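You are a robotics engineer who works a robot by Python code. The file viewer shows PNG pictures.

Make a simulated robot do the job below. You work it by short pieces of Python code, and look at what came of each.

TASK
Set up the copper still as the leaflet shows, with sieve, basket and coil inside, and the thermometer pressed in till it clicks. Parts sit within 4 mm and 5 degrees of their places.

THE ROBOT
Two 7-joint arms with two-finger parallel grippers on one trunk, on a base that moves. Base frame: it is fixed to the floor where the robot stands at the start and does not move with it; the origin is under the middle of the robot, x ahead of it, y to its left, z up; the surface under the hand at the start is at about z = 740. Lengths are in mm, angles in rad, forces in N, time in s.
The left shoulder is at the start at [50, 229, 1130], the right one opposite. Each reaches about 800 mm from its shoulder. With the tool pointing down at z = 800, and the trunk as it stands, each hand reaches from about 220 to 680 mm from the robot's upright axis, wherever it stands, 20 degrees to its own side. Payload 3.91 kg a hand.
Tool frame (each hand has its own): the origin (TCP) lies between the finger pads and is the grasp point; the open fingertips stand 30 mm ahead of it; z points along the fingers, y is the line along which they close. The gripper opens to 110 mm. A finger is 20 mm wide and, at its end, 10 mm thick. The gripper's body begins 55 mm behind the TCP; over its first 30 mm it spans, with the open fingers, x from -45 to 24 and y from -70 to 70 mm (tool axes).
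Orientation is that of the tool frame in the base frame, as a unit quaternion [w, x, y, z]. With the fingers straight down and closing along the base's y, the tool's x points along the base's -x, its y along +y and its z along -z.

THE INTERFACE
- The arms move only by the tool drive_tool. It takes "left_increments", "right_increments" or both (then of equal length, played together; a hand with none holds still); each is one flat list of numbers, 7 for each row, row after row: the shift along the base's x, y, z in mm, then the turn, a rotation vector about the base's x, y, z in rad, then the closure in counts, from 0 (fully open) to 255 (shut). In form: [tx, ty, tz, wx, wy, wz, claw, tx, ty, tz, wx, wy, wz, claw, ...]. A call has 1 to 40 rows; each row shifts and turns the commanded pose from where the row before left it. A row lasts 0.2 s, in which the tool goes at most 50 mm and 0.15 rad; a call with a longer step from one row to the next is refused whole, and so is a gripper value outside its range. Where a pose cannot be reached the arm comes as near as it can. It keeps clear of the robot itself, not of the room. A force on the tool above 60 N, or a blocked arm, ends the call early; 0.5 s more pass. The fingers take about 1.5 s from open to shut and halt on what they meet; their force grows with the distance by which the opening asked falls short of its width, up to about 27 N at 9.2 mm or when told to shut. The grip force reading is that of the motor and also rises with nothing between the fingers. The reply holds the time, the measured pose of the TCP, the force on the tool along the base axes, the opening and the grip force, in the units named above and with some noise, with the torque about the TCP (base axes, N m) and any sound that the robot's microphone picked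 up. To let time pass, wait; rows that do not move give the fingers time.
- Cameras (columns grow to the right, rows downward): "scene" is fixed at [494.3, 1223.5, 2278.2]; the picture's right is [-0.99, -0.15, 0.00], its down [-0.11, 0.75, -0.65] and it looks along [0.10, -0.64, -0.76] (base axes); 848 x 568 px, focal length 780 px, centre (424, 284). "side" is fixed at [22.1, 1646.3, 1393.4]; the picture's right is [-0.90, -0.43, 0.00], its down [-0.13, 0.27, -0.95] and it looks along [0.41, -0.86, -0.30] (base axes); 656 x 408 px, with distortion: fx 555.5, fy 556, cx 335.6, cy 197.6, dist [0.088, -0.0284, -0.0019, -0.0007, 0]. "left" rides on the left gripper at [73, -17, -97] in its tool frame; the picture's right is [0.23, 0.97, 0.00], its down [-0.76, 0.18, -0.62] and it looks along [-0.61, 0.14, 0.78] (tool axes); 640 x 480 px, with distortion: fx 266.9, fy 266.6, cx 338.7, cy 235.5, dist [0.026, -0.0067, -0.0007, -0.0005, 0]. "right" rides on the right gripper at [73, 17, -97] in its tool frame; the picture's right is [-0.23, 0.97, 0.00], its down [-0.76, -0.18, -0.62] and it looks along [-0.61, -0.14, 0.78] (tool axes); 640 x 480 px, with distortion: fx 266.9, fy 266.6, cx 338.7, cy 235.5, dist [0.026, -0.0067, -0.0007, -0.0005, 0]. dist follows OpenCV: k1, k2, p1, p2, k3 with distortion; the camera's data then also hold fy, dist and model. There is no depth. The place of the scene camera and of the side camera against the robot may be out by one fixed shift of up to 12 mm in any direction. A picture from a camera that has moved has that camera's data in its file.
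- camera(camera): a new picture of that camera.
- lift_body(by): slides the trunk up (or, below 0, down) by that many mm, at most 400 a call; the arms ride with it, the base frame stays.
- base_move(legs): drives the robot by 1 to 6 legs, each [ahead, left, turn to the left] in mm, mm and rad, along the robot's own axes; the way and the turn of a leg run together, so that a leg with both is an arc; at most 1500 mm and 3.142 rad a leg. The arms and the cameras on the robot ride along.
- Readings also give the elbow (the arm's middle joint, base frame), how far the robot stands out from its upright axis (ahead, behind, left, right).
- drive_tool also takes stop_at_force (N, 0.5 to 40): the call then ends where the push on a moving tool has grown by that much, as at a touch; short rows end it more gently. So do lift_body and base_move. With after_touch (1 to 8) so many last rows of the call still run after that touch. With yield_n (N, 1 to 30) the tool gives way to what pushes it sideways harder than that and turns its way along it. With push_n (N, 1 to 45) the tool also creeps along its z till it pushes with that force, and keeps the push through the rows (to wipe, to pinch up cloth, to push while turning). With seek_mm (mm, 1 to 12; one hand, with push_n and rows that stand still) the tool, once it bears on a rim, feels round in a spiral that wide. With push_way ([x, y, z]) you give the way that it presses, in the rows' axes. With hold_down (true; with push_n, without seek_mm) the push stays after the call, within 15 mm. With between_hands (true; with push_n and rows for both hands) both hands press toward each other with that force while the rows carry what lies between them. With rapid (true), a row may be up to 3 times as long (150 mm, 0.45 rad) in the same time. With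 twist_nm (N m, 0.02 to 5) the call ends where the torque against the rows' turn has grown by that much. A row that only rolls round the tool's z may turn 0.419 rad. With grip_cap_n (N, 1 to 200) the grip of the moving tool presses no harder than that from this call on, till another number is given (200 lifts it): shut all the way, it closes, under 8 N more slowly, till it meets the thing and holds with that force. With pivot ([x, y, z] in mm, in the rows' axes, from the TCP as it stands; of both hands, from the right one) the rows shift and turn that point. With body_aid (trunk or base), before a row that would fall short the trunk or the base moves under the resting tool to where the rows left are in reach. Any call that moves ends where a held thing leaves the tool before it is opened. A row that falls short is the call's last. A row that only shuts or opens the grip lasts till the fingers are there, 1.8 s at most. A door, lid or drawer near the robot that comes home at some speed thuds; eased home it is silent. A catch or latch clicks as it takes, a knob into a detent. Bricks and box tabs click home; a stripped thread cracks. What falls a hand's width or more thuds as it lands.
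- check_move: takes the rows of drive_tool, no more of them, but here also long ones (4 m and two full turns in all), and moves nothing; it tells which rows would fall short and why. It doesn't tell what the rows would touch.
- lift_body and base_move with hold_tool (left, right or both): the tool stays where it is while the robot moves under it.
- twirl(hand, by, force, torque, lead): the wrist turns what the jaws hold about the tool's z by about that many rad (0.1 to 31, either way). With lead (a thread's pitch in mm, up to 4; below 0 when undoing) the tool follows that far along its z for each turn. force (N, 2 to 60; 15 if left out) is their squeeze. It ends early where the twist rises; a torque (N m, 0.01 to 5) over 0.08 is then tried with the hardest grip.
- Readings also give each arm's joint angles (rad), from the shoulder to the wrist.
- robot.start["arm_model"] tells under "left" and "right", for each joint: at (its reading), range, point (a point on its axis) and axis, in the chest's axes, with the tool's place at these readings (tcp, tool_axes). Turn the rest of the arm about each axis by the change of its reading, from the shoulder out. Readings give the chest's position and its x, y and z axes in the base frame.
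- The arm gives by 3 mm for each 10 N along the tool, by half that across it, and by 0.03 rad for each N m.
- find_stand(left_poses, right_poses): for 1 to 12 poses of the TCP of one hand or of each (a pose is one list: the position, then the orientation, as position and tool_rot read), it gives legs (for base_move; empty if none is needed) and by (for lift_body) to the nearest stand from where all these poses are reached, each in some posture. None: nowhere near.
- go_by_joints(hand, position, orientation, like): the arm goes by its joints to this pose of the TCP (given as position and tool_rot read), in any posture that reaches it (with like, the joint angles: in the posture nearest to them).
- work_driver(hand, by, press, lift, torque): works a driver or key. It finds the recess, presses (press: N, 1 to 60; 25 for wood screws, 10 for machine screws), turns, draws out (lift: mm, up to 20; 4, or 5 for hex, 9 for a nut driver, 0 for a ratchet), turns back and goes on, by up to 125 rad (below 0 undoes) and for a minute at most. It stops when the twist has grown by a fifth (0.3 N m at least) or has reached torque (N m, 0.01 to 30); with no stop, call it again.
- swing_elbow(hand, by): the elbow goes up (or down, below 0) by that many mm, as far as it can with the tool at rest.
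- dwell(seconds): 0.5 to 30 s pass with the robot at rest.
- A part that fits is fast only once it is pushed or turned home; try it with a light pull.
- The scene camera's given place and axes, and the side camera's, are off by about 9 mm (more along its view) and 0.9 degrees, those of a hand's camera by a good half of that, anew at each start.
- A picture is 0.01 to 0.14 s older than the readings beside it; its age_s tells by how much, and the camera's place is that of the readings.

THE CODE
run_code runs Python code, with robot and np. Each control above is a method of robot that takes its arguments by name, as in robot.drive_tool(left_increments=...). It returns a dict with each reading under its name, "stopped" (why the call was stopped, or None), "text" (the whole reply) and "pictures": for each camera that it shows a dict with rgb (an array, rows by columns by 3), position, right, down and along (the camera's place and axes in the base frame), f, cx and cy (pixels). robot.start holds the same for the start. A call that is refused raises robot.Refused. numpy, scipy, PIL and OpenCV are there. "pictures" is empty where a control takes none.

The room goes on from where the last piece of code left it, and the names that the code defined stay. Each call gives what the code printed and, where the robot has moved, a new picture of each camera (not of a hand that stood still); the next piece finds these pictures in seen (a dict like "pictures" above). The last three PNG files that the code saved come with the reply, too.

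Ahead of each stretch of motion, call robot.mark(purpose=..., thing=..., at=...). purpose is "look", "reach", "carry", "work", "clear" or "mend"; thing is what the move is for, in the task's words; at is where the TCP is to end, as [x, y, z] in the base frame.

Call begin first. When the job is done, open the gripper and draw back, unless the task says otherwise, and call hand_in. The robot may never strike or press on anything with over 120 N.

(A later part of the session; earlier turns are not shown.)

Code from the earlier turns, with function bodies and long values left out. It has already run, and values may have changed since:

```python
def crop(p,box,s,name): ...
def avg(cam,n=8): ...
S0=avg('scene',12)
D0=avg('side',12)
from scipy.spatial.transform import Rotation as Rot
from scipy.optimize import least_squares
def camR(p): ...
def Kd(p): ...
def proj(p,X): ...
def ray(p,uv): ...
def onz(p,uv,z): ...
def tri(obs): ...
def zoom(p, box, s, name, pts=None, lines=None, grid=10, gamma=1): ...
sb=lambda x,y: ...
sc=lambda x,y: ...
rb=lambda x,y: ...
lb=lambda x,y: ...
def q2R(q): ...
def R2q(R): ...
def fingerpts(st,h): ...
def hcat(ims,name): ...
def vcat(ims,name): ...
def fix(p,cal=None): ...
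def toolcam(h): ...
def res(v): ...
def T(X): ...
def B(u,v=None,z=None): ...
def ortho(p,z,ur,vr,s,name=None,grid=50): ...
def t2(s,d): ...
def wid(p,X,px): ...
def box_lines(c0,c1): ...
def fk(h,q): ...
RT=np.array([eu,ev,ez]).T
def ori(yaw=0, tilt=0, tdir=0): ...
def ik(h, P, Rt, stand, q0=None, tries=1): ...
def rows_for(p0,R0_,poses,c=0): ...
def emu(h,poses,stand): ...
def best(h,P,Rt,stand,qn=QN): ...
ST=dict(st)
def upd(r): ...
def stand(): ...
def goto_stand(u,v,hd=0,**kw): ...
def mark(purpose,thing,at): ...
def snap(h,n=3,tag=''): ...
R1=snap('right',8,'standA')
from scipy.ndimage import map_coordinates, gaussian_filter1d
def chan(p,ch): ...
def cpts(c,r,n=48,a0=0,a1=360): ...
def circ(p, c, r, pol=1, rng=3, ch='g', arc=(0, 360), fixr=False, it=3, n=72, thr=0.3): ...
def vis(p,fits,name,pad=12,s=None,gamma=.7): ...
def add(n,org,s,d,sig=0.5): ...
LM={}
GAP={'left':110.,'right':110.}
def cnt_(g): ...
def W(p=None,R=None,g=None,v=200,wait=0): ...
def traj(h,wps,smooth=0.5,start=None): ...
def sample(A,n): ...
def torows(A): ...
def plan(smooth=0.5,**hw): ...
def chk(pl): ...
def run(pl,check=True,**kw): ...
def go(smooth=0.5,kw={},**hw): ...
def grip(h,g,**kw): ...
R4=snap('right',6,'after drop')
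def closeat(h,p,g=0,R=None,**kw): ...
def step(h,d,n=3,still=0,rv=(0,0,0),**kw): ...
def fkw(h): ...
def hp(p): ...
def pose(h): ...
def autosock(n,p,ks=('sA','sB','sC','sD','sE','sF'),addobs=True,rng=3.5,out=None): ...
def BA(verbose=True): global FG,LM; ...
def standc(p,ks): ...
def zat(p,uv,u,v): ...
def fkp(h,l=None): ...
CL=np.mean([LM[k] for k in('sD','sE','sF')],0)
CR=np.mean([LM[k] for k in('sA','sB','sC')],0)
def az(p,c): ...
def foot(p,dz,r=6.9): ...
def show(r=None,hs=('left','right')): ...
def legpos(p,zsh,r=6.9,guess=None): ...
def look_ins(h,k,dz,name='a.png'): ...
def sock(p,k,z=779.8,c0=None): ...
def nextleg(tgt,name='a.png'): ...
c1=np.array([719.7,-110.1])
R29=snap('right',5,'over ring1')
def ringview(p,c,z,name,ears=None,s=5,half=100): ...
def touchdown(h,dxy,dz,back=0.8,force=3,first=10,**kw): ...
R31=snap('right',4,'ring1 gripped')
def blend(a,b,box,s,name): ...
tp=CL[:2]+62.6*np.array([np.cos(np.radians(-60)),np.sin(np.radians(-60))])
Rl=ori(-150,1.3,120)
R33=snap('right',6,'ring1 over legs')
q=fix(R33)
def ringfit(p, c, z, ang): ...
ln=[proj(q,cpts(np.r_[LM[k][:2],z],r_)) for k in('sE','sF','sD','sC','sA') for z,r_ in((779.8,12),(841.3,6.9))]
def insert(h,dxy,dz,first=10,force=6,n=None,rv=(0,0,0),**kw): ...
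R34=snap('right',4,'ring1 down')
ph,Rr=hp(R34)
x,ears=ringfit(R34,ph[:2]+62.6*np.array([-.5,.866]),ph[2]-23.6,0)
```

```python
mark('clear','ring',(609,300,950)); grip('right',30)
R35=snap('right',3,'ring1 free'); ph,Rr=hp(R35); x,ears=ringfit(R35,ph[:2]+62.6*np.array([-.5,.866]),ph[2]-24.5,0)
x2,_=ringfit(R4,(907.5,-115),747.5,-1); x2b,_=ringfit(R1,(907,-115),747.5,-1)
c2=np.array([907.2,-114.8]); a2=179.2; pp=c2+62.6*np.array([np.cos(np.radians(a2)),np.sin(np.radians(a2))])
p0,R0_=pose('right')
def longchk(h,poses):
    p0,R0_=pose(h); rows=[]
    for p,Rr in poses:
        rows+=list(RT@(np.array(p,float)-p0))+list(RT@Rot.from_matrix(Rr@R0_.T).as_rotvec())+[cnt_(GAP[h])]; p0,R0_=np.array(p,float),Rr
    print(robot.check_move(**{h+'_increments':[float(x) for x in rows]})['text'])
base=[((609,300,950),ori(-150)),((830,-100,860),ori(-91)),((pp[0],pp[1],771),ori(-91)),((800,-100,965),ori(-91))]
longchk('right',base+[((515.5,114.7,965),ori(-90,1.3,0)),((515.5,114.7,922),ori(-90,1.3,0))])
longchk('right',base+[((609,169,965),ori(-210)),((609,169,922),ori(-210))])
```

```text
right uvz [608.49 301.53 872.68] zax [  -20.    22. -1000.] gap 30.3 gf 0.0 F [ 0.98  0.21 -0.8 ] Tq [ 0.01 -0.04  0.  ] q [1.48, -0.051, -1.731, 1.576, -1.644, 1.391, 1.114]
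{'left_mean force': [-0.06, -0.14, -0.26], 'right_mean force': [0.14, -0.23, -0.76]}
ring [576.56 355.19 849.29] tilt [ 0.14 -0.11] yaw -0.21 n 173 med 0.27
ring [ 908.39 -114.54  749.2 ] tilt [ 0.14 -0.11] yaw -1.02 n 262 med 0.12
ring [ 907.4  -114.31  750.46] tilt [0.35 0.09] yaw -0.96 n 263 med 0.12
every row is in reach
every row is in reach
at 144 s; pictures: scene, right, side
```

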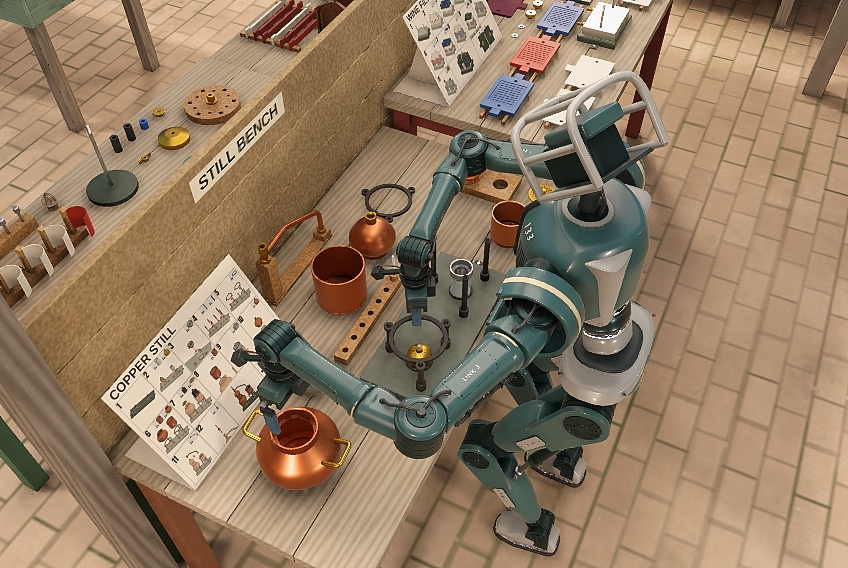

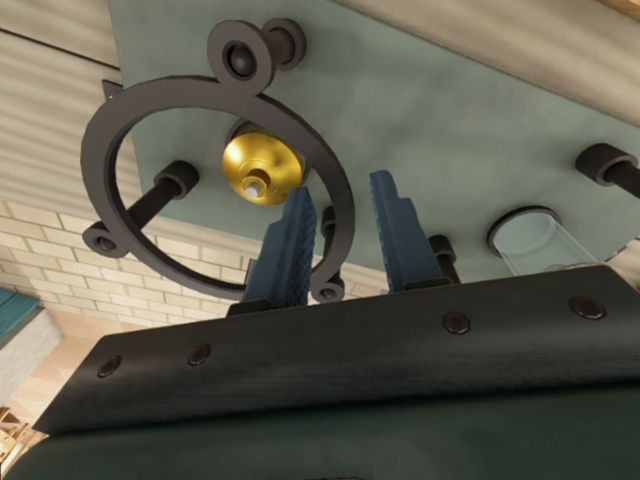

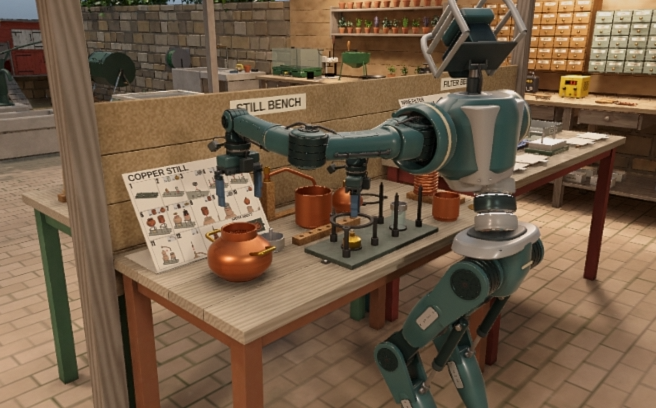

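```python
mark('reach','ring',(pp[0],pp[1],772))
r=go(0.6,right=[W(p0+[0,0,50],v=120),W((625,255,960),ori(-140),v=170),W((715,75,955),ori(-115),v=200),W((832,-95,845),ori(-91),v=190),W((pp[0],pp[1],798),v=90)])
R36=snap('right',5,'over ring2'); ph,Rr=hp(R36)
x2,_=ringfit(R36,c2,748,-1); ringview(R36,x2[:2],x2[2],'a.png',np.degrees(x2[5]),s=4)
```

```text
check(22 rows): every row is in reach
right uvz [ 846.74 -114.59  798.51] zax [    1.    -2. -1000.] gap 30.3 gf 0.0 F [-0.06 -0.13  0.7 ] Tq [ 0.    0.   -0.02] q [1.33, 0.593, -1.653, 0.923, -1.606, 1.278, -1.206]
ring [ 907.21 -115.04  747.75] tilt [0.01 0.04] yaw -1.09 n 194 med 0.2
at 149 s; pictures: scene, right, side, a.png
```

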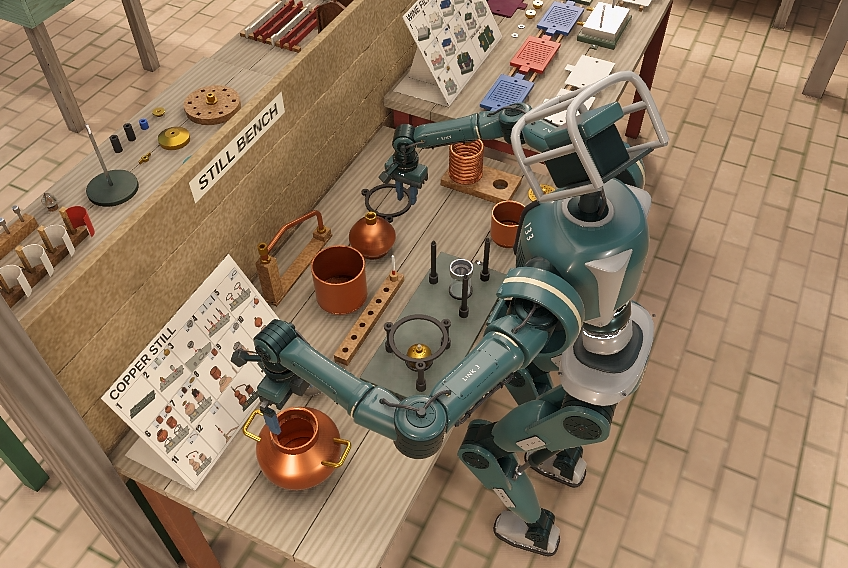

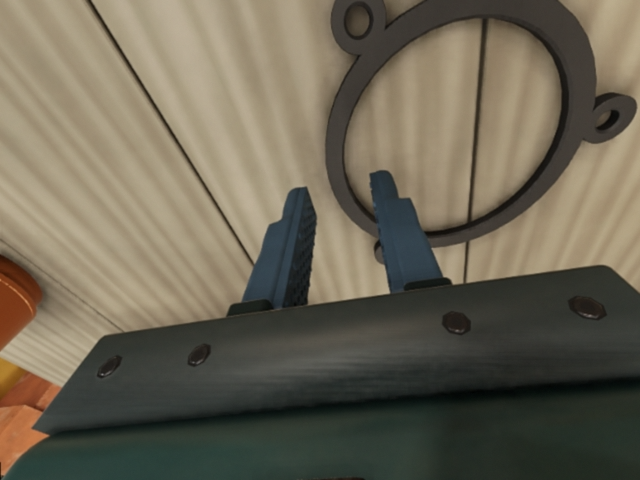

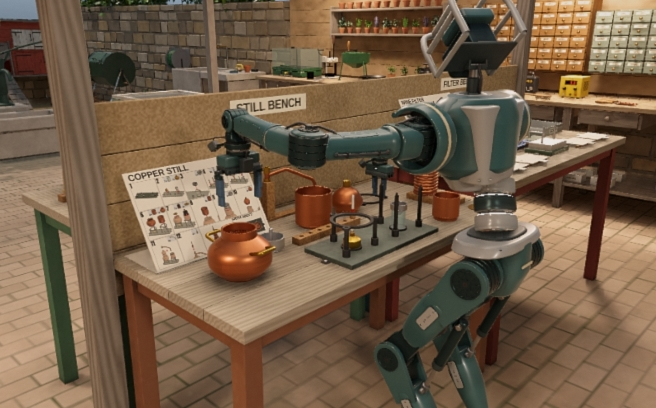

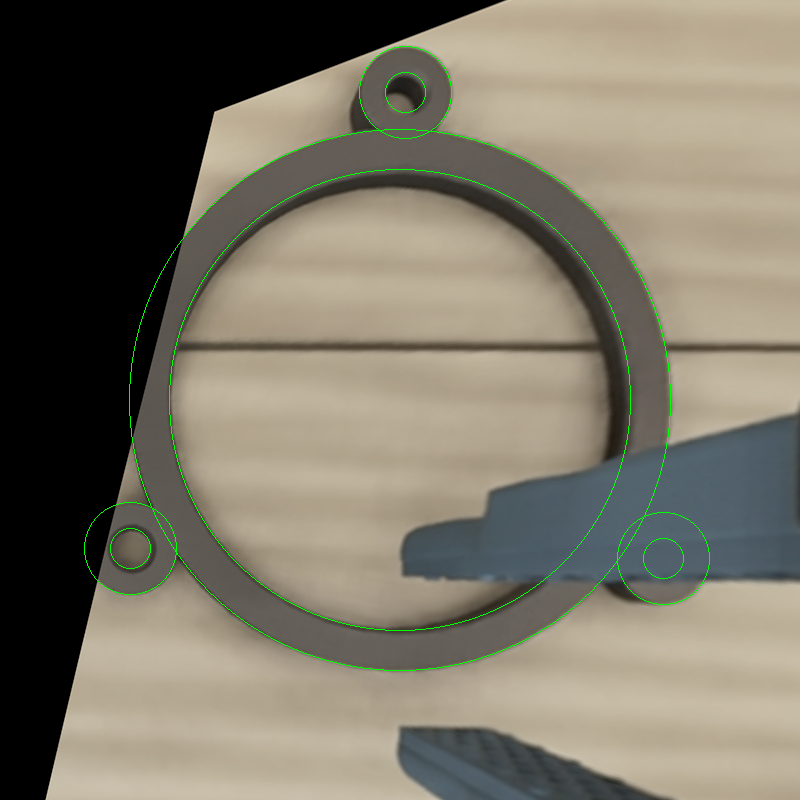

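```python
pp=x2[:2]+62.4*np.array([np.cos(np.radians(178.9)),np.sin(np.radians(178.9))])
r=touchdown('right',pp-ph[:2],32,back=0.7)
grip('right',0)
R37=snap('right',3,'ring2 gripped'); p0=hp(R37)[0]
if 8<ST['right_finger_gap']<11:
    mark('carry','ring',(515.7,114.7,926))
    r=go(0.8,right=[W(p0+[0,0,12],v=25),W(p0+[0,0,50],v=70),W((800,-108,940),v=120),W((700,-30,975),v=130),W((530,103,975),ori(-90,1.3,0),v=130),W((515.7,114.7,950),v=55)])
    R38=snap('right',6,'ring2 over legs'); q=fix(R38); ph,Rr=hp(R38)
    x,ears=ringfit(R38,ph[:2]+[62.4,0],ph[2]-23.6,0); print(ears)
    ln=[proj(q,cpts(np.r_[LM[k][:2],z],r_)) for k in('sA','sB','sC') for z,r_ in((779.8,12),(895.3,6.9))]
    zoom(R38,(280,0,640,300),4.6,'a.png',gamma=.65,lines=ln,grid=20)
```

```text
right uvz [ 843.71 -113.21  772.24] zax [    2.    -4. -1000.] gap 30.3 gf 0.0 F [ 0.16 -0.16  0.5 ] Tq [-0.02  0.03  0.  ] q [1.283, 0.567, -1.656, 0.88, -1.613, 1.23, -1.22]
{'a touch in row 9; it went on from row 10': ''}
fk [ 844.72 -113.11  771.13]
right uvz [ 843.74 -113.37  772.32] zax [    2.    -4. -1000.] gap 9.3 gf 26.7 F [ 1.73 -0.49  1.  ] Tq [ 0.01  0.01 -0.07] q [1.283, 0.567, -1.655, 0.88, -1.613, 1.23, -1.218]
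{'left_mean force': [0.03, 0.1, 0.18], 'right_mean force': [0.27, -0.32, 0.37]}
check(31 rows): every row is in reach
right uvz [514.86 113.58 949.34] zax [   19.     6. -1000.] gap 9.3 gf 26.8 F [-0.16 -0.16 -3.2 ] Tq [-0.    0.2   0.01] q [1.613, 0.539, -1.606, 2.423, -1.578, 1.536, 0.316]
ring [577.54 113.59 924.43] tilt [0.47 0.79] yaw 0.28 n 161 med 0.24
[[654.43 113.97 923.37]
 [538.77 180.   925.5 ]
 [539.41  46.81 924.4 ]]
at 159 s; pictures: scene, right, side, a.png
```

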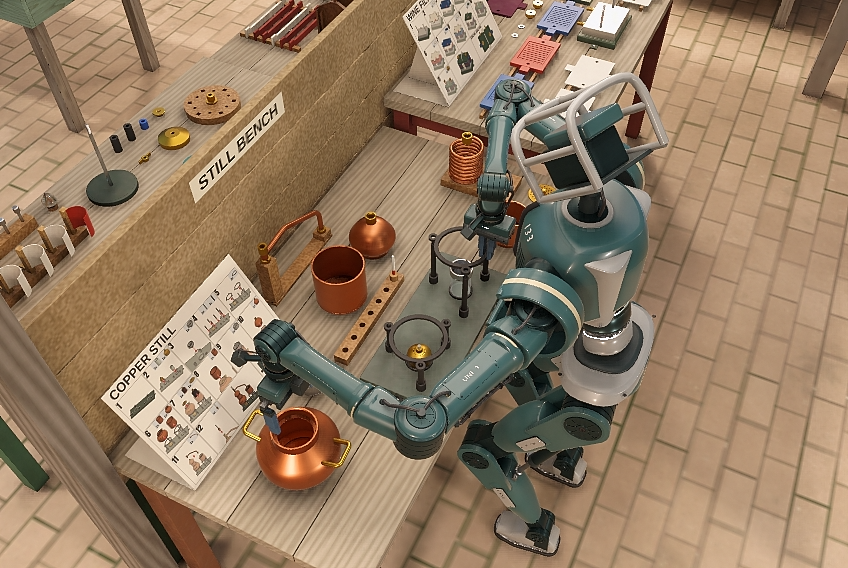

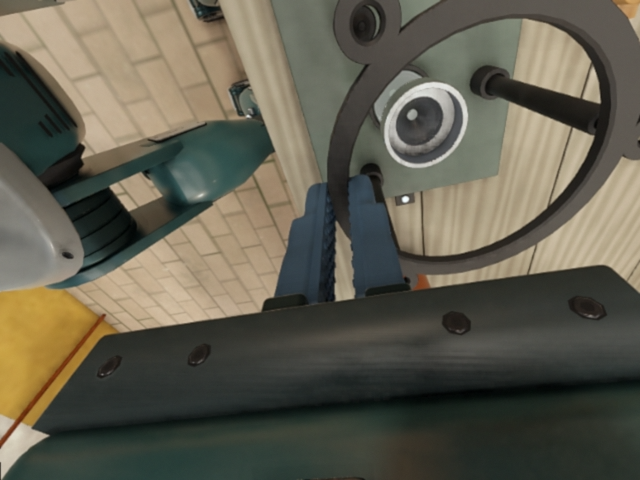

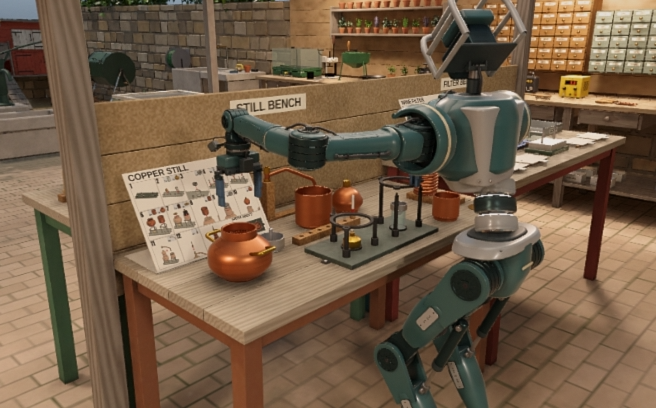

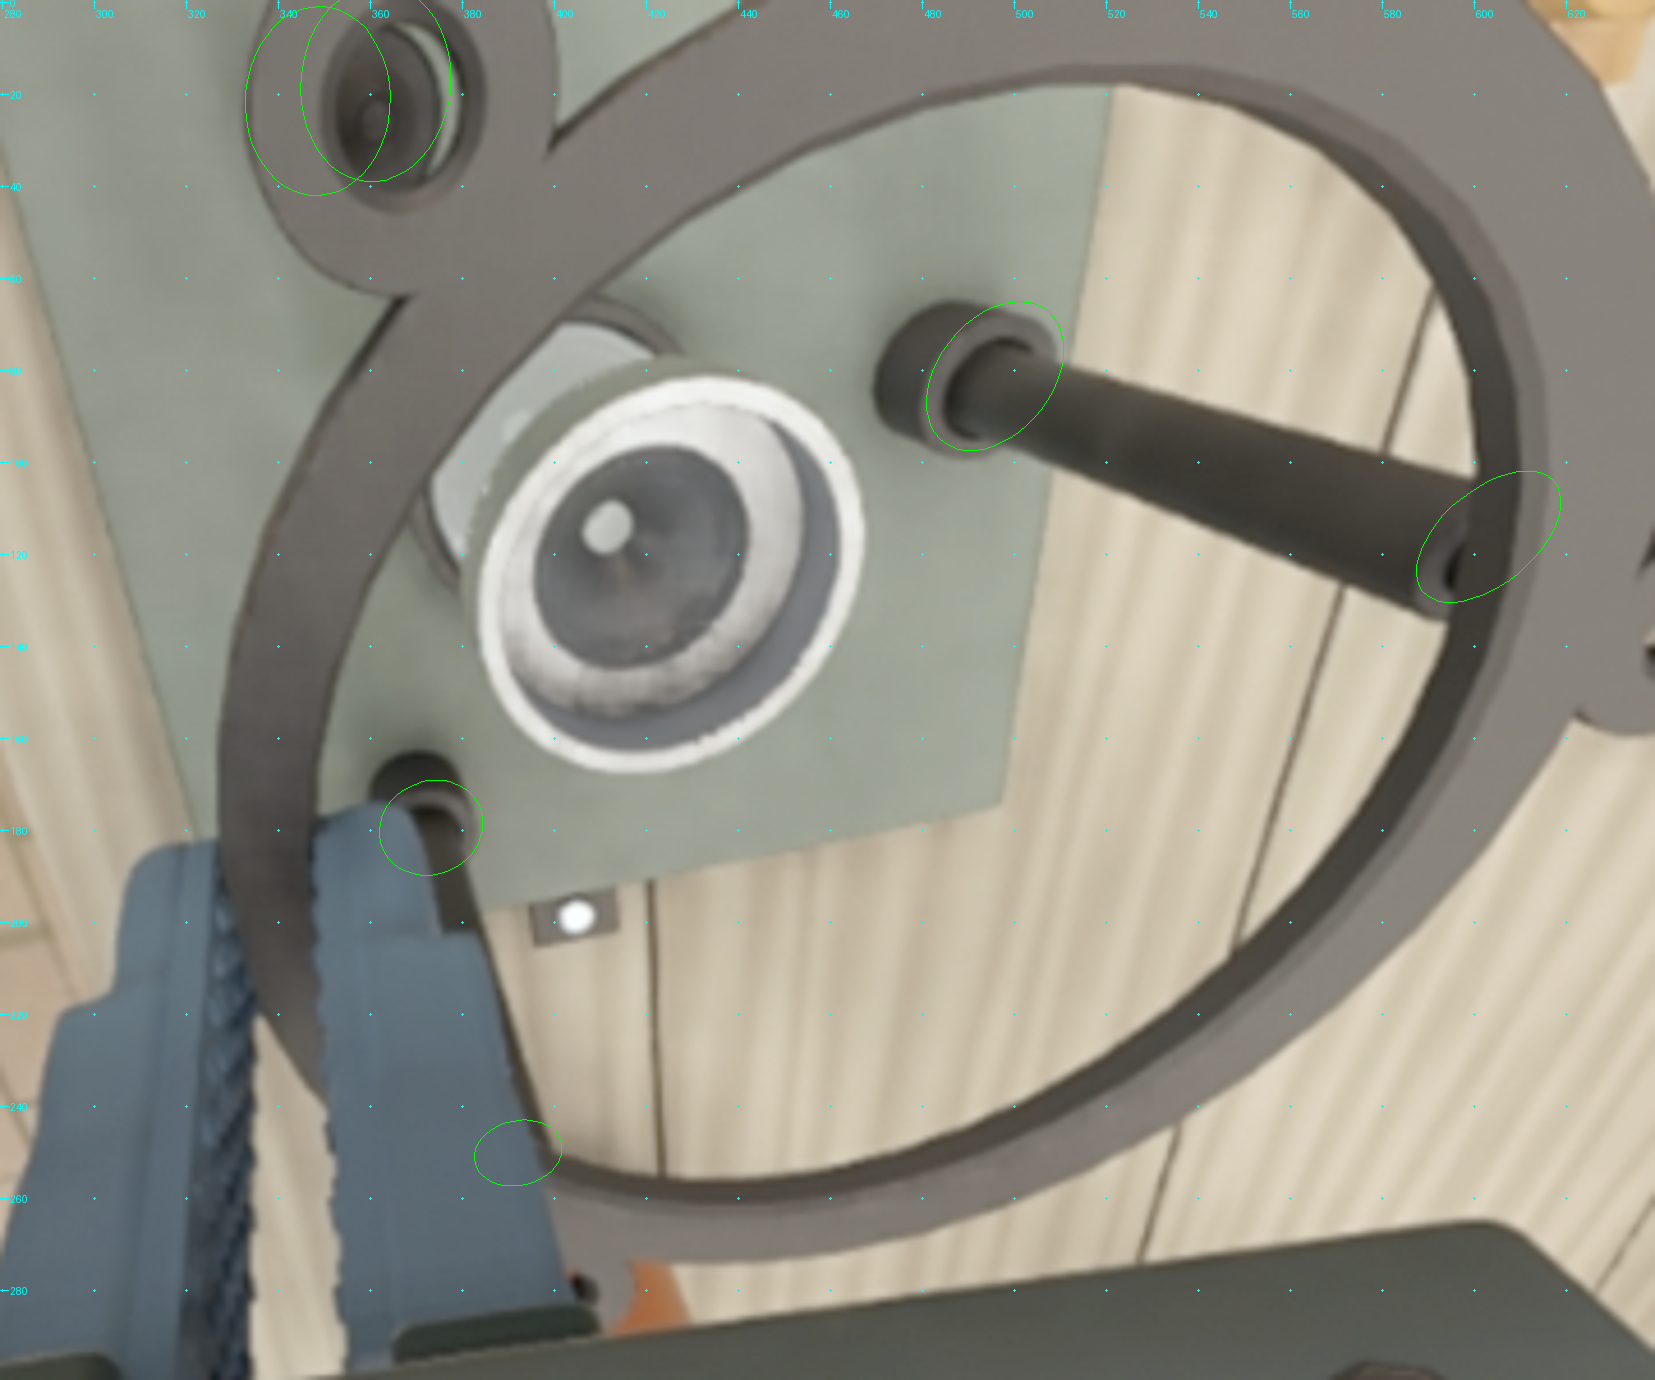

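```python
pC=T(onz(q,(360.8,25),905)); print('pinC',pC, 'earC',ears[1])
fA=circ(q,np.r_[LM['sA'][:2],895.8],6.9,0,3,'g',arc=(150,260),fixr=True); print('shA',fA and fA['c'])
print('A edge',T(onz(q,(591,133.3),895.8)),T(onz(q,(586.8,126),895.8)))
for k in('sA','sB'):
    a=az(q,LM[k]); f=circ(q,np.r_[LM[k][:2],757],12,1,4,'g',arc=(a-70,a+70),fixr=True); print(k,'foot',f['c'][:2]-LM[k][:2],f['frac'])
f=circ(q,np.r_[CR[:2],847],28.6,-1,3,'g'); print('funnel',f['c'],f['r'],f['frac'])
```

```text
pinC [538.39 179.54 905.  ] earC [538.77 180.   925.5 ]
shA [652.32 113.41 895.8 ]
A edge [651.43 106.74 895.8 ] [647.97 111.41 895.8 ]
sA foot [-0.76 -1.55] 1.0
sB foot [-1.45 -2.  ] 1.0
funnel [577.41 112.77 847.  ] 28.74442137511172 1.0
at 159 s; pictures: none, as the robot has not moved
```

```python
r=insert('right',(-0.9,-0.5),29,first=8,force=5,n=8,rv=(np.radians(-0.4),np.radians(-0.6),0))
R39=snap('right',4,'ring2 down'); ph,Rr=hp(R39)
x,ears=ringfit(R39,ph[:2]+[62.4,0],ph[2]-24,0); print(ears)
S3=snap('scene',6); D5=snap('side',6)
hcat([zoom(R39,(320,0,420,80),7,None,gamma=.65),zoom(S3,(420,220,505,320),7,None),zoom(D5,(370,165,435,240),9,None,gamma=.8)],'a.png')
```

```text
STOPPED: stopped in row 10 (right hand): the force on the tool changed by as much as was asked; the
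right uvz [515.21 113.62 928.9 ] zax [   29.    -1. -1000.] gap 9.3 gf 27.3 F [ 0.35  0.22 -2.6 ] Tq [-0.02  0.1   0.  ] q [1.571, 0.531, -1.66, 2.426, -1.667, 1.524, 0.33]
travel 21.0 fk [516.52 114.06 928.02]
ring [578.12 113.42 904.86] tilt [-0.   -0.15] yaw 0.24 n 155 med 0.25
[[655.02 113.74 905.05]
 [539.39 179.85 904.76]
 [539.95  46.66 904.76]]
at 162 s; pictures: scene, right, side, a.png
```

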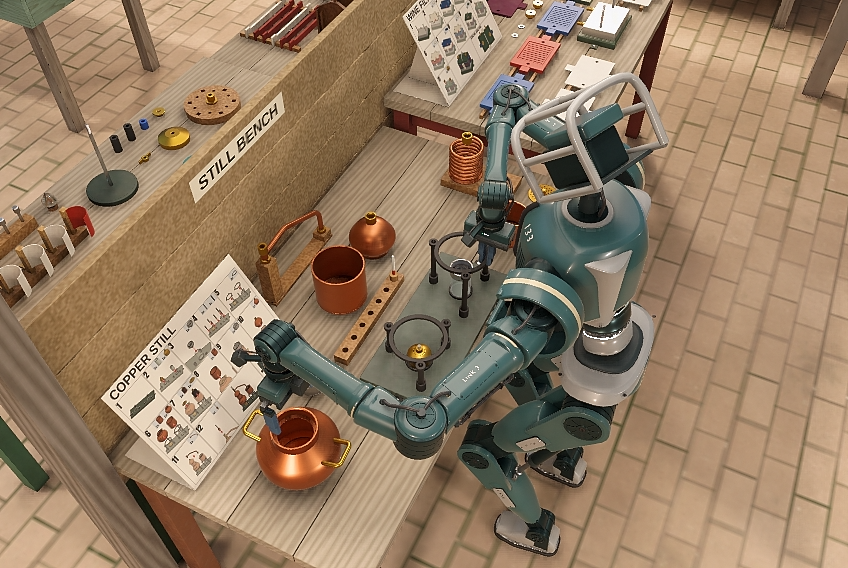

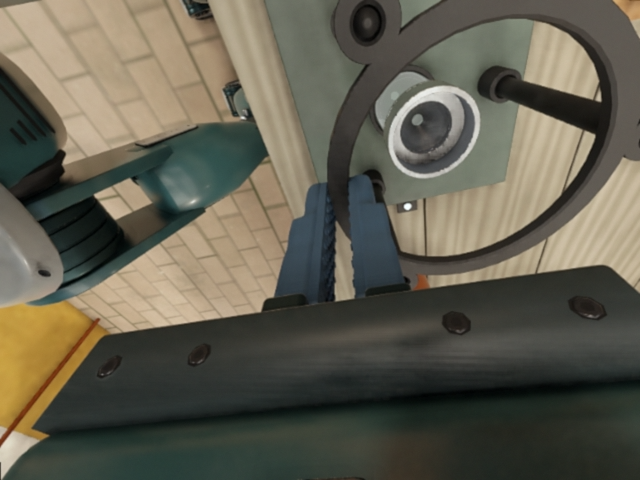

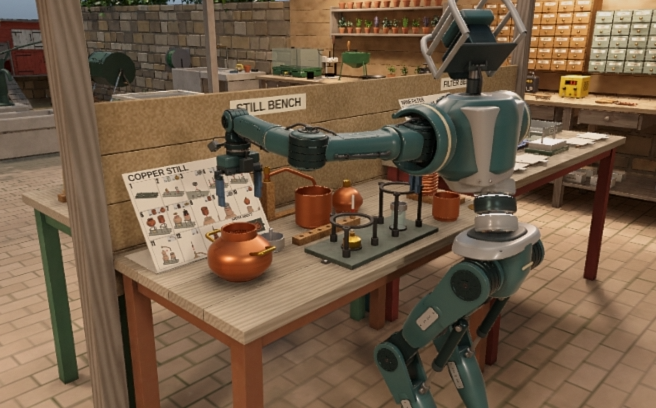

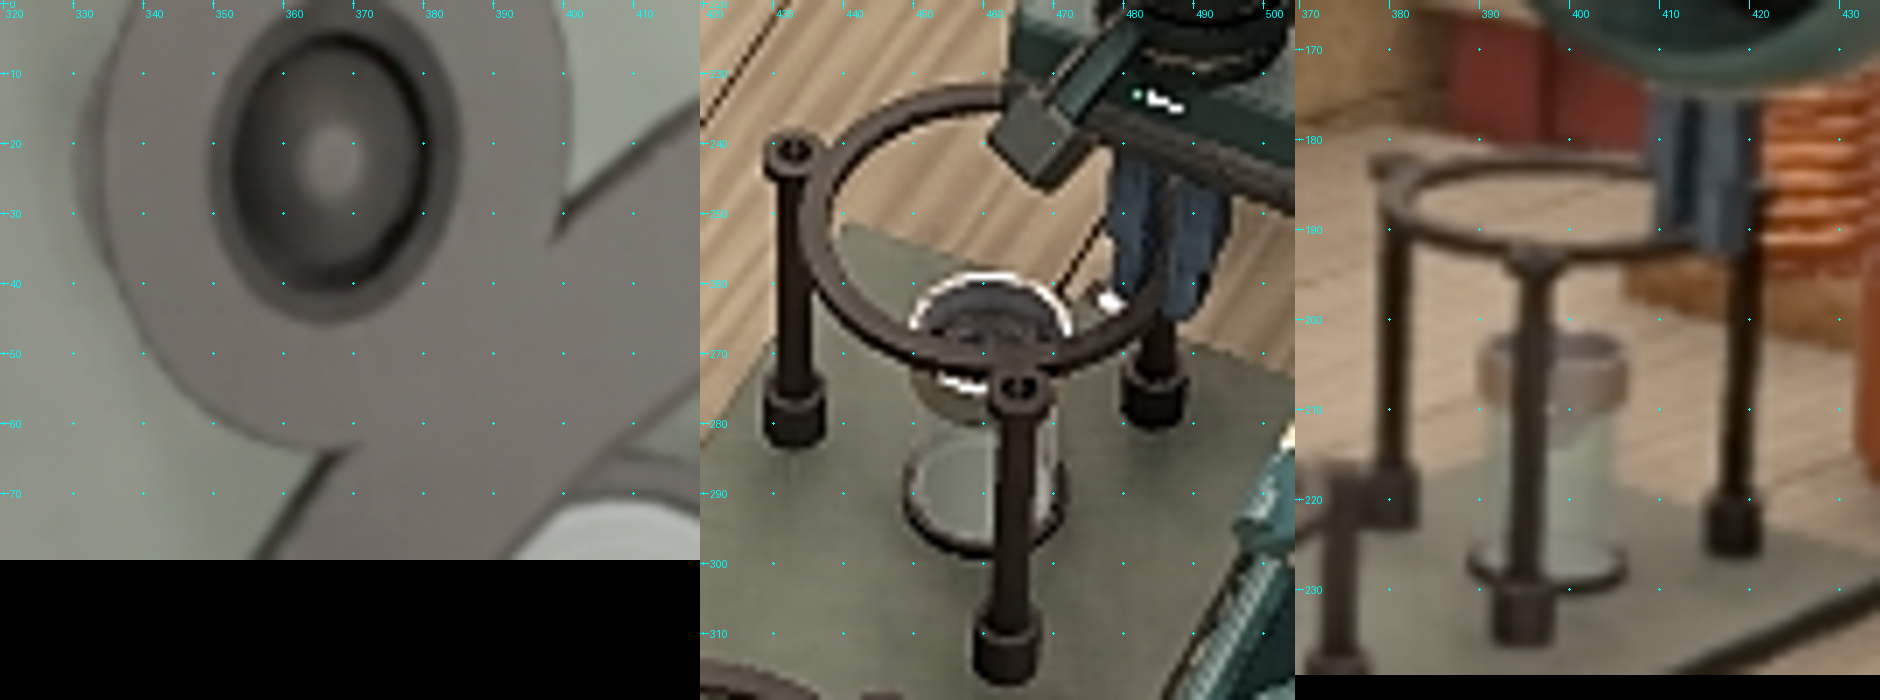

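```python
mark('clear','ring',(516,114,1000)); grip('right',30)
R40=snap('right',3,'ring2 free'); ph,Rr=hp(R40); x,ears=ringfit(R40,ph[:2]+[62.4,0],ph[2]-24,0)
L23=snap('left',6,'over pot'); q=fix(L23); print(hp(L23)[0])
zoom(L23,(230,0,450,240),6,'a.png',grid=20)
S=fix(S0); D=fix(D0)
for z in (874,877,880):
    f=circ(q,(694,695,z),45.5,1,4,'g',arc=(90,270)); g=circ(S,(694,695,z),45.5,1,4,'g'); print(z,f['c'],f['r'],f['frac'],g['c'],g['r'],g['frac'])
```

```text
right uvz [515.32 113.57 928.9 ] zax [   29.    -1. -1000.] gap 30.4 gf 0.0 F [ 0.57 -0.13 -0.8 ] Tq [-0.01  0.02 -0.03] q [1.569, 0.532, -1.66, 2.426, -1.667, 1.524, 0.33]
{'left_mean force': [0.01, -0.04, -0.19], 'right_mean force': [0.1, -0.19, -1.02]}
ring [578.16 113.38 904.95] tilt [ 0.03 -0.09] yaw 0.2 n 149 med 0.24
[690.82 689.22 985.07]
874 [692.69 693.31 874.  ] 44.34278143595388 0.5138888888888888 [697.45 692.16 874.  ] 46.298156641939364 0.6944444444444444
877 [697.9  692.52 877.  ] 46.383196049744555 0.625 [696.16 693.48 877.  ] 46.20083517380995 0.6944444444444444
880 [694.66 693.8  880.  ] 43.102905782662944 0.5416666666666666 [694.86 694.81 880.  ] 46.09963996640823 0.6944444444444444
at 162 s; pictures: scene, right, side, a.png
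```

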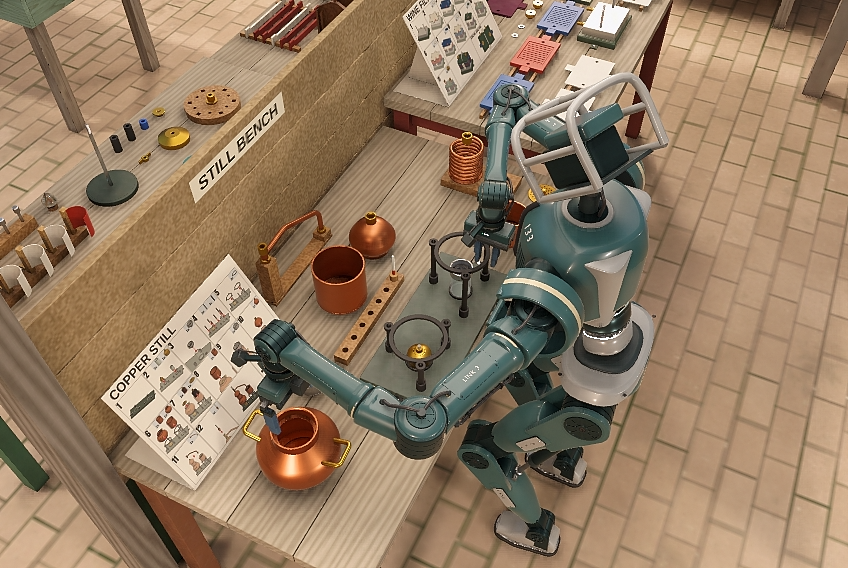

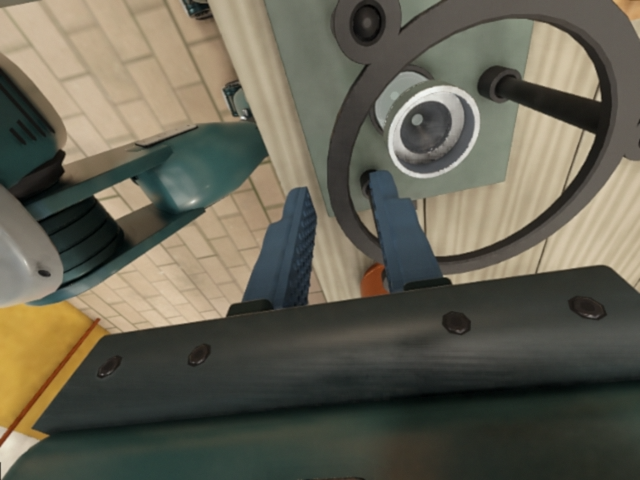

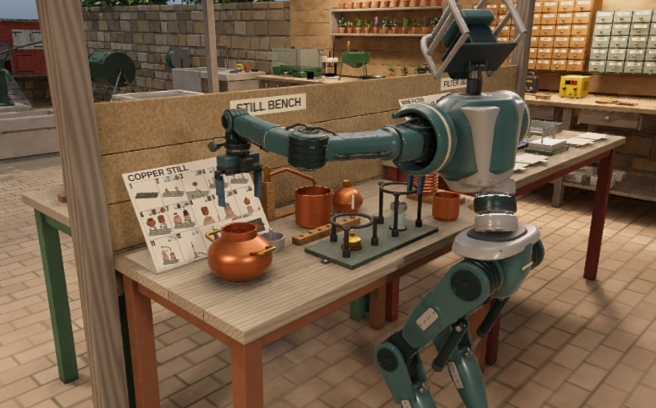

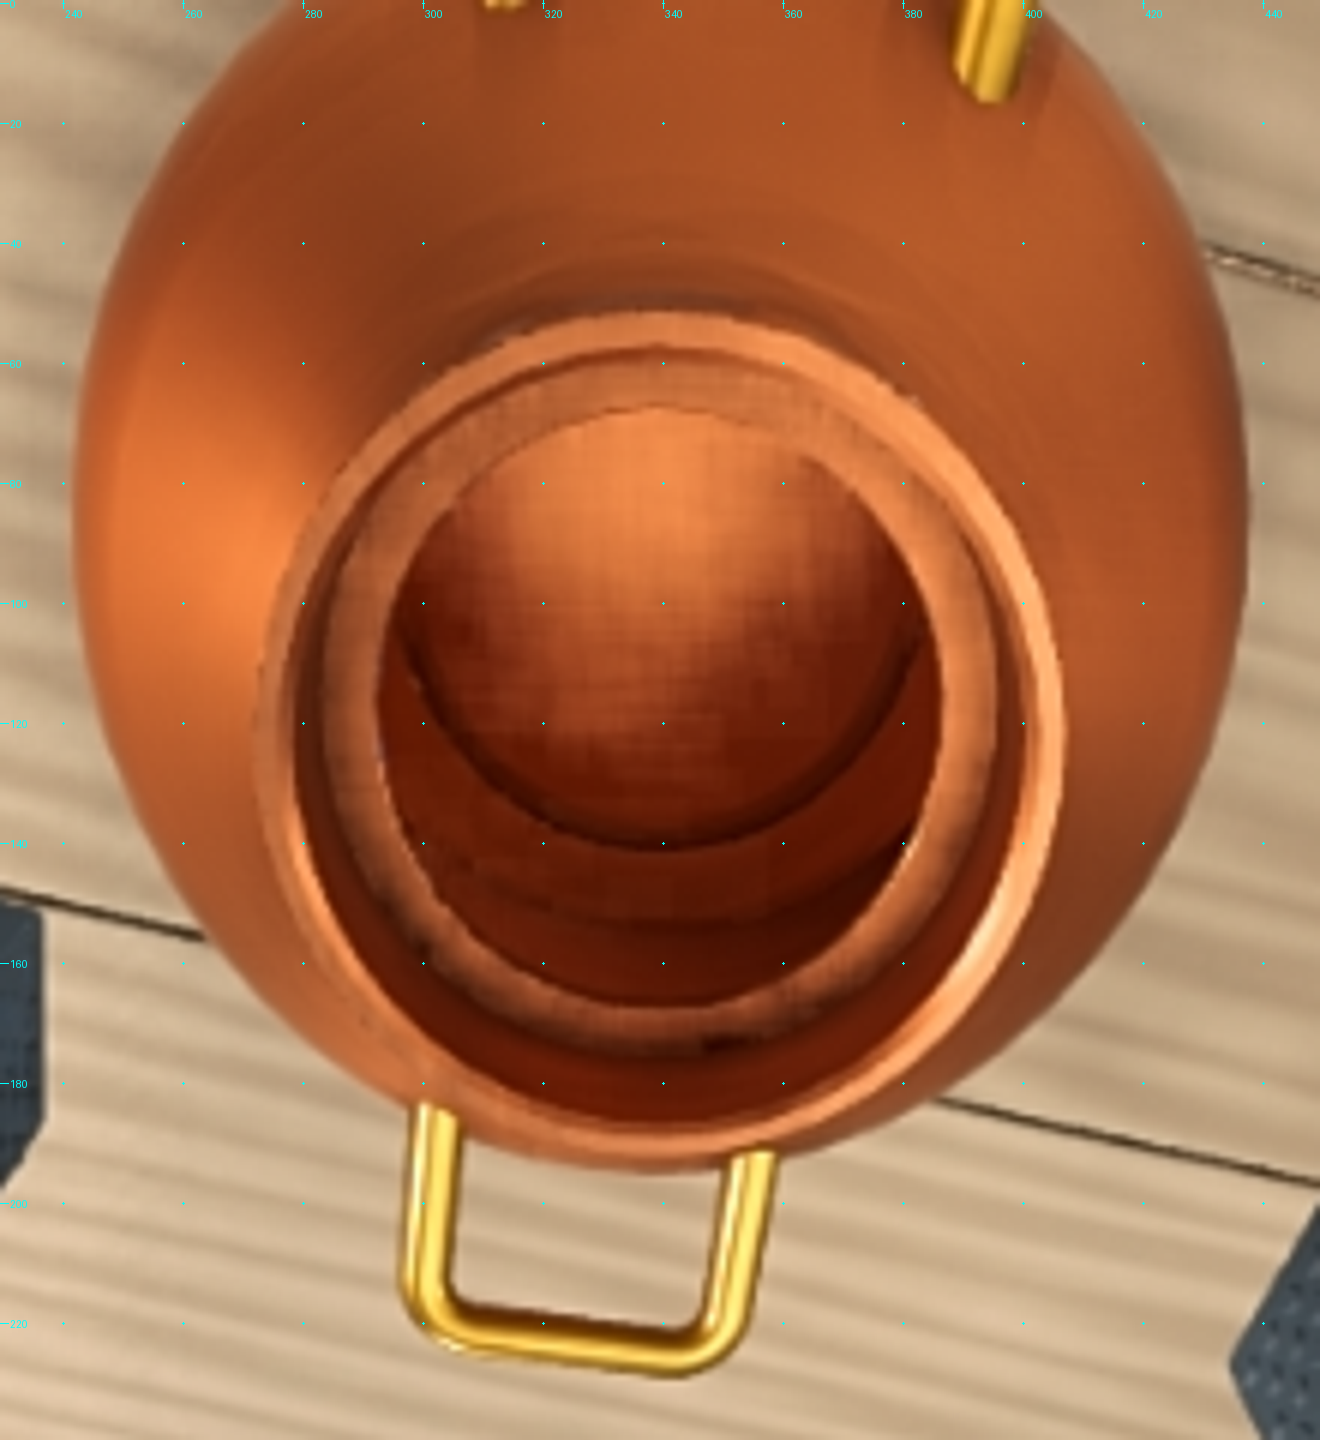

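```python
def fitpts(q,uvs,z):
    E=T(onz(q,np.array(uvs,float),z)); s=least_squares(lambda x:np.linalg.norm(E[:,:2]-x[:2],axis=1)-x[2],np.r_[E[:,:2].mean(0),30]); return np.r_[s.x,np.abs(s.fun).max()]
rim=[(340,51.2),(300,63.5),(280,87),(271.7,124),(407.2,123),(396,84),(380,64.5),(340,192),(385,171)]
for z in (874,877,880): print(z,fitpts(q,rim,z))
led=circ(q,(696,693,862),37,1,4,'g',arc=(80,280)); print('ledge hole',led['c'],led['r'],led['frac'])
a=T(onz(q,(308,221.3),838)); b=T(onz(q,(341,225.2),838)); print(a,b,np.degrees(np.arctan2((a-b)[1],(a-b)[0]))-90)
n1=T(onz(q,(299.8,212),837)); n2=T(onz(q,(351.2,216),837)); f1=T(onz(q,(313.5,-3),830)); f2=T(onz(q,(394.3,11),830)); print(n1,n2,f1,f2)
dd=(f1+f2-n1-n2); print('axis',np.degrees(np.arctan2(dd[1],dd[0])))
# pot profile from the side camera
Dq=fix(D0); pc=np.array([696,693.3])
for uv in [(239,281.5),(239,240.8),(239,233.3),(207.2,257),(271.7,257)]:
    r_=T(ray(Dq,uv)[0]); c=T(Dq['position']); t=((pc-c[:2])@r_[:2])/(r_[:2]@r_[:2]); print(uv,[np.round((c+(t-k/np.linalg.norm(r_[:2]))*r_)[2],1) for k in(0,50,56)], np.linalg.norm((c+t*r_)[:2]-pc).round(1))
```

```text
874 [696.12 694.11  50.07   0.98]
877 [697.03 694.31  49.34   0.96]
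880 [697.94 694.51  48.61   0.95]
ledge hole [698.93 694.59 862.  ] 36.34510638605079 1.0
[583.64 703.2  838.  ] [586.9  666.27 838.  ] 5.046103765738479
[593.1  713.81 837.  ] [600.95 658.1  837.  ] [767.32 729.06 830.  ] [773.15 671.83 830.  ]
axis 4.7823956420868186
(239, 281.5) [np.float64(716.0), np.float64(739.2), np.float64(742.0)] 4.8
(239, 240.8) [np.float64(839.2), np.float64(858.3), np.float64(860.6)] 0.2
(239, 233.3) [np.float64(861.3), np.float64(879.7), np.float64(881.9)] 1.2
(207.2, 257) [np.float64(799.2), np.float64(819.7), np.float64(822.1)] 87.7
(271.7, 257) [np.float64(786.4), np.float64(807.3), np.float64(809.9)] 89.1
at 162 s; pictures: none, as the robot has not moved
```

```python
longchk('right',[((516,114,990),ori(-90)),((785,253,930),ori(-90)),((785,253,849),ori(-90)),((785,253,1050),ori(-90)),((514.6,114.7,1050),ori(-90)),((514.6,114.7,1005),ori(-90))])
longchk('left',[((696.5,694,889),ori(184.8)),((690,690,1010),ori(184.8)),((578,354.5,1010),ori(180)),((578,354.5,980),ori(180))])
mark('reach','pot',(696.5,694.2,889.5))
p0=pose('right')[0]
r=go(0.6,left=[W((696.5,694.2,930),ori(184.8),v=90),W((696.5,694.2,889.5),v=60)],
  right=[W(p0+[0,0,45],v=110),W((580,150,980),ori(-90),v=160),W((770,245,950),v=180),W((785,252.8,915),v=80)])
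L24=snap('left',5,'at pot'); q=fix(L24); ph,Rr=hp(L24)
zoom(L24,(180,90,520,330),4.5,'a.png',grid=20,lines=[proj(q,cpts((696.5,694.2,z),49.3)) for z in(877,858)])
```

```text
every row is in reach
every row is in reach
check(16 rows): every row is in reach
left uvz [695.57 694.06 889.85] zax [   -4.     0. -1000.] gap 110.1 gf 0.0 F [-0.3  -1.36  0.3 ] Tq [-0.02  0.02 -0.02] q [1.524, 1.33, -1.693, 1.48, -1.567, 1.407, 0.23]
right uvz [786.34 253.47 913.35] zax [   -1.    -0. -1000.] gap 30.4 gf 0.1 F [-0.72  0.29  0.2 ] Tq [ 0.01  0.01 -0.02] q [1.522, -0.068, -1.614, 0.965, -1.587, 1.511, -0.534]
at 166 s; pictures: scene, right, left, side, a.png
```

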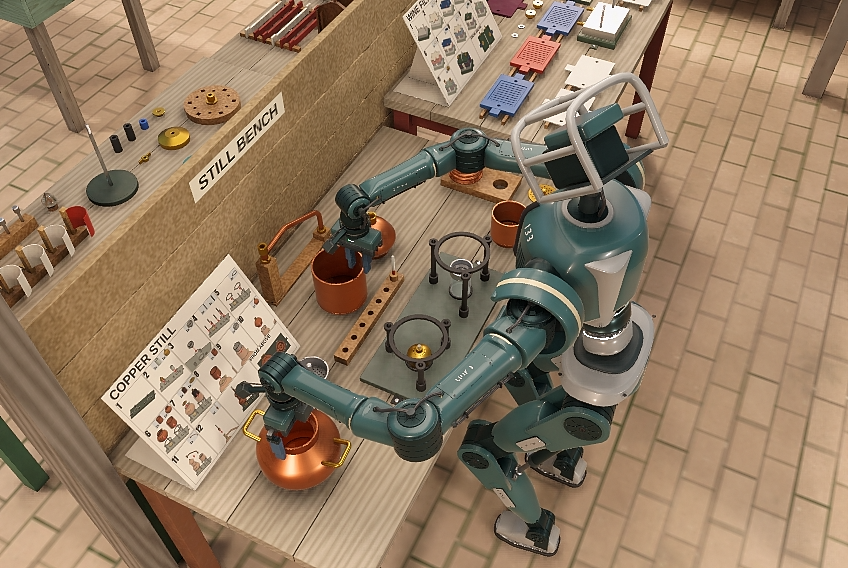

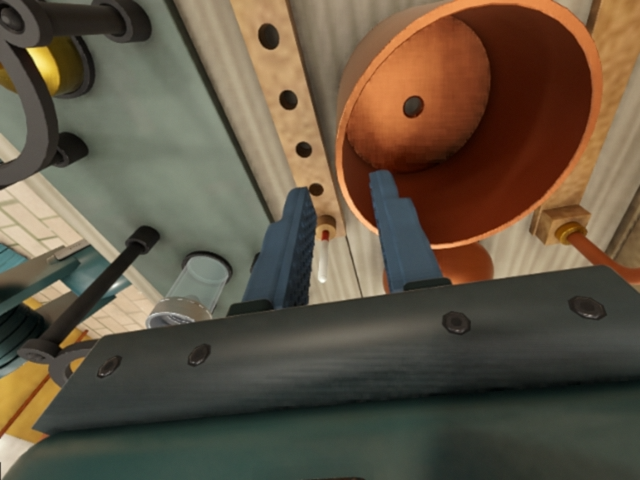

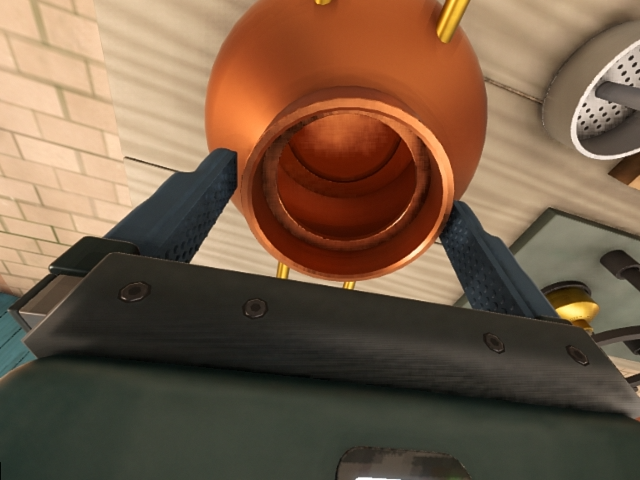

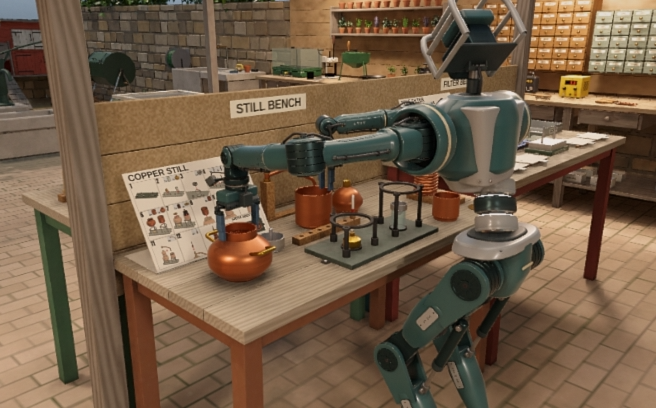

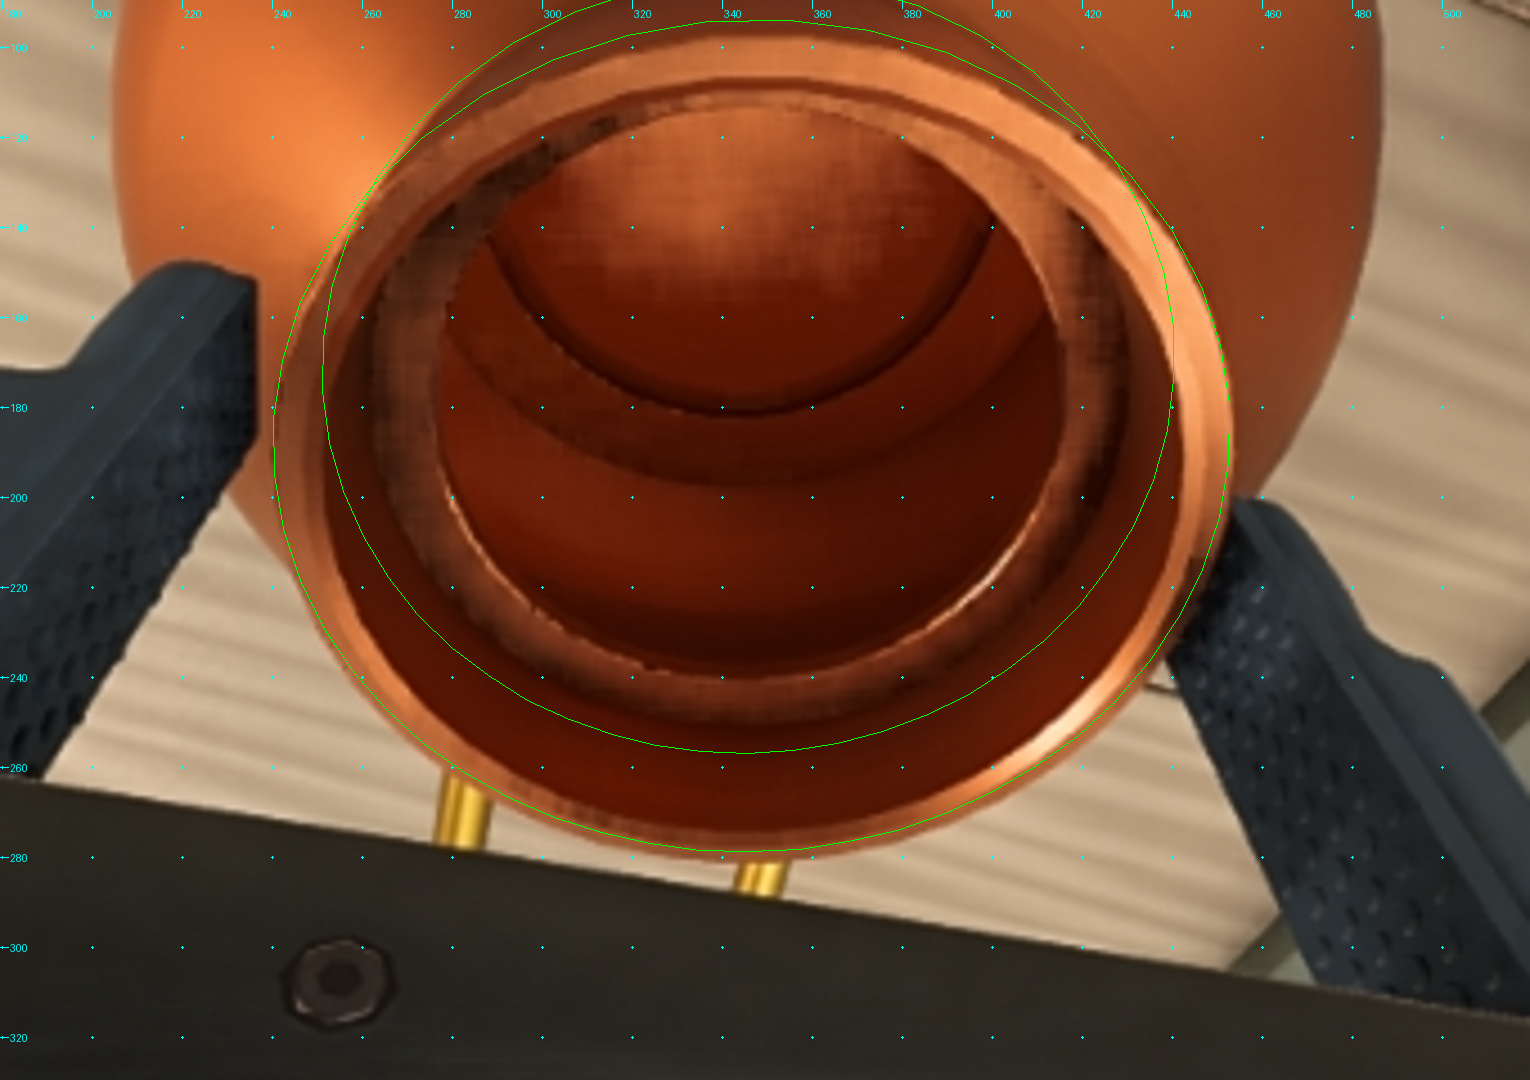

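```python
grip('left',0,grip_cap_n=200)
L25=snap('left',3,'pot gripped'); p0=hp(L25)[0]; fg=fkp('left')
mark('carry','pot',(578.2,354.5,988))
r=go(0.6,left=[W(p0+[0,0,10],v=25),W(p0+[0,0,30],v=50)])
L26=snap('left',3,'pot lifted'); blend(L25,L26,(180,0,520,320),3.5,'a.png')
```

```text
left uvz [694.87 693.88 890.19] zax [   -3.     1. -1000.] gap 98.6 gf 26.7 F [-0.84 -1.64  0.  ] Tq [ 0.1   0.17 -0.01] q [1.524, 1.33, -1.691, 1.48, -1.567, 1.407, 0.234]
{'left_mean force': [-0.09, -0.76, 0.19], 'right_mean force': [0.03, 0.11, -0.03]}
check(7 rows): every row is in reach
left uvz [694.47 695.35 918.46] zax [   -5.     0. -1000.] gap 98.6 gf 27.1 F [ 0.07  0.44 -8.2 ] Tq [-0.02 -0.01 -0.03] q [1.569, 1.342, -1.655, 1.492, -1.564, 1.491, 0.234]
at 169 s; pictures: scene, left, side, a.png
```

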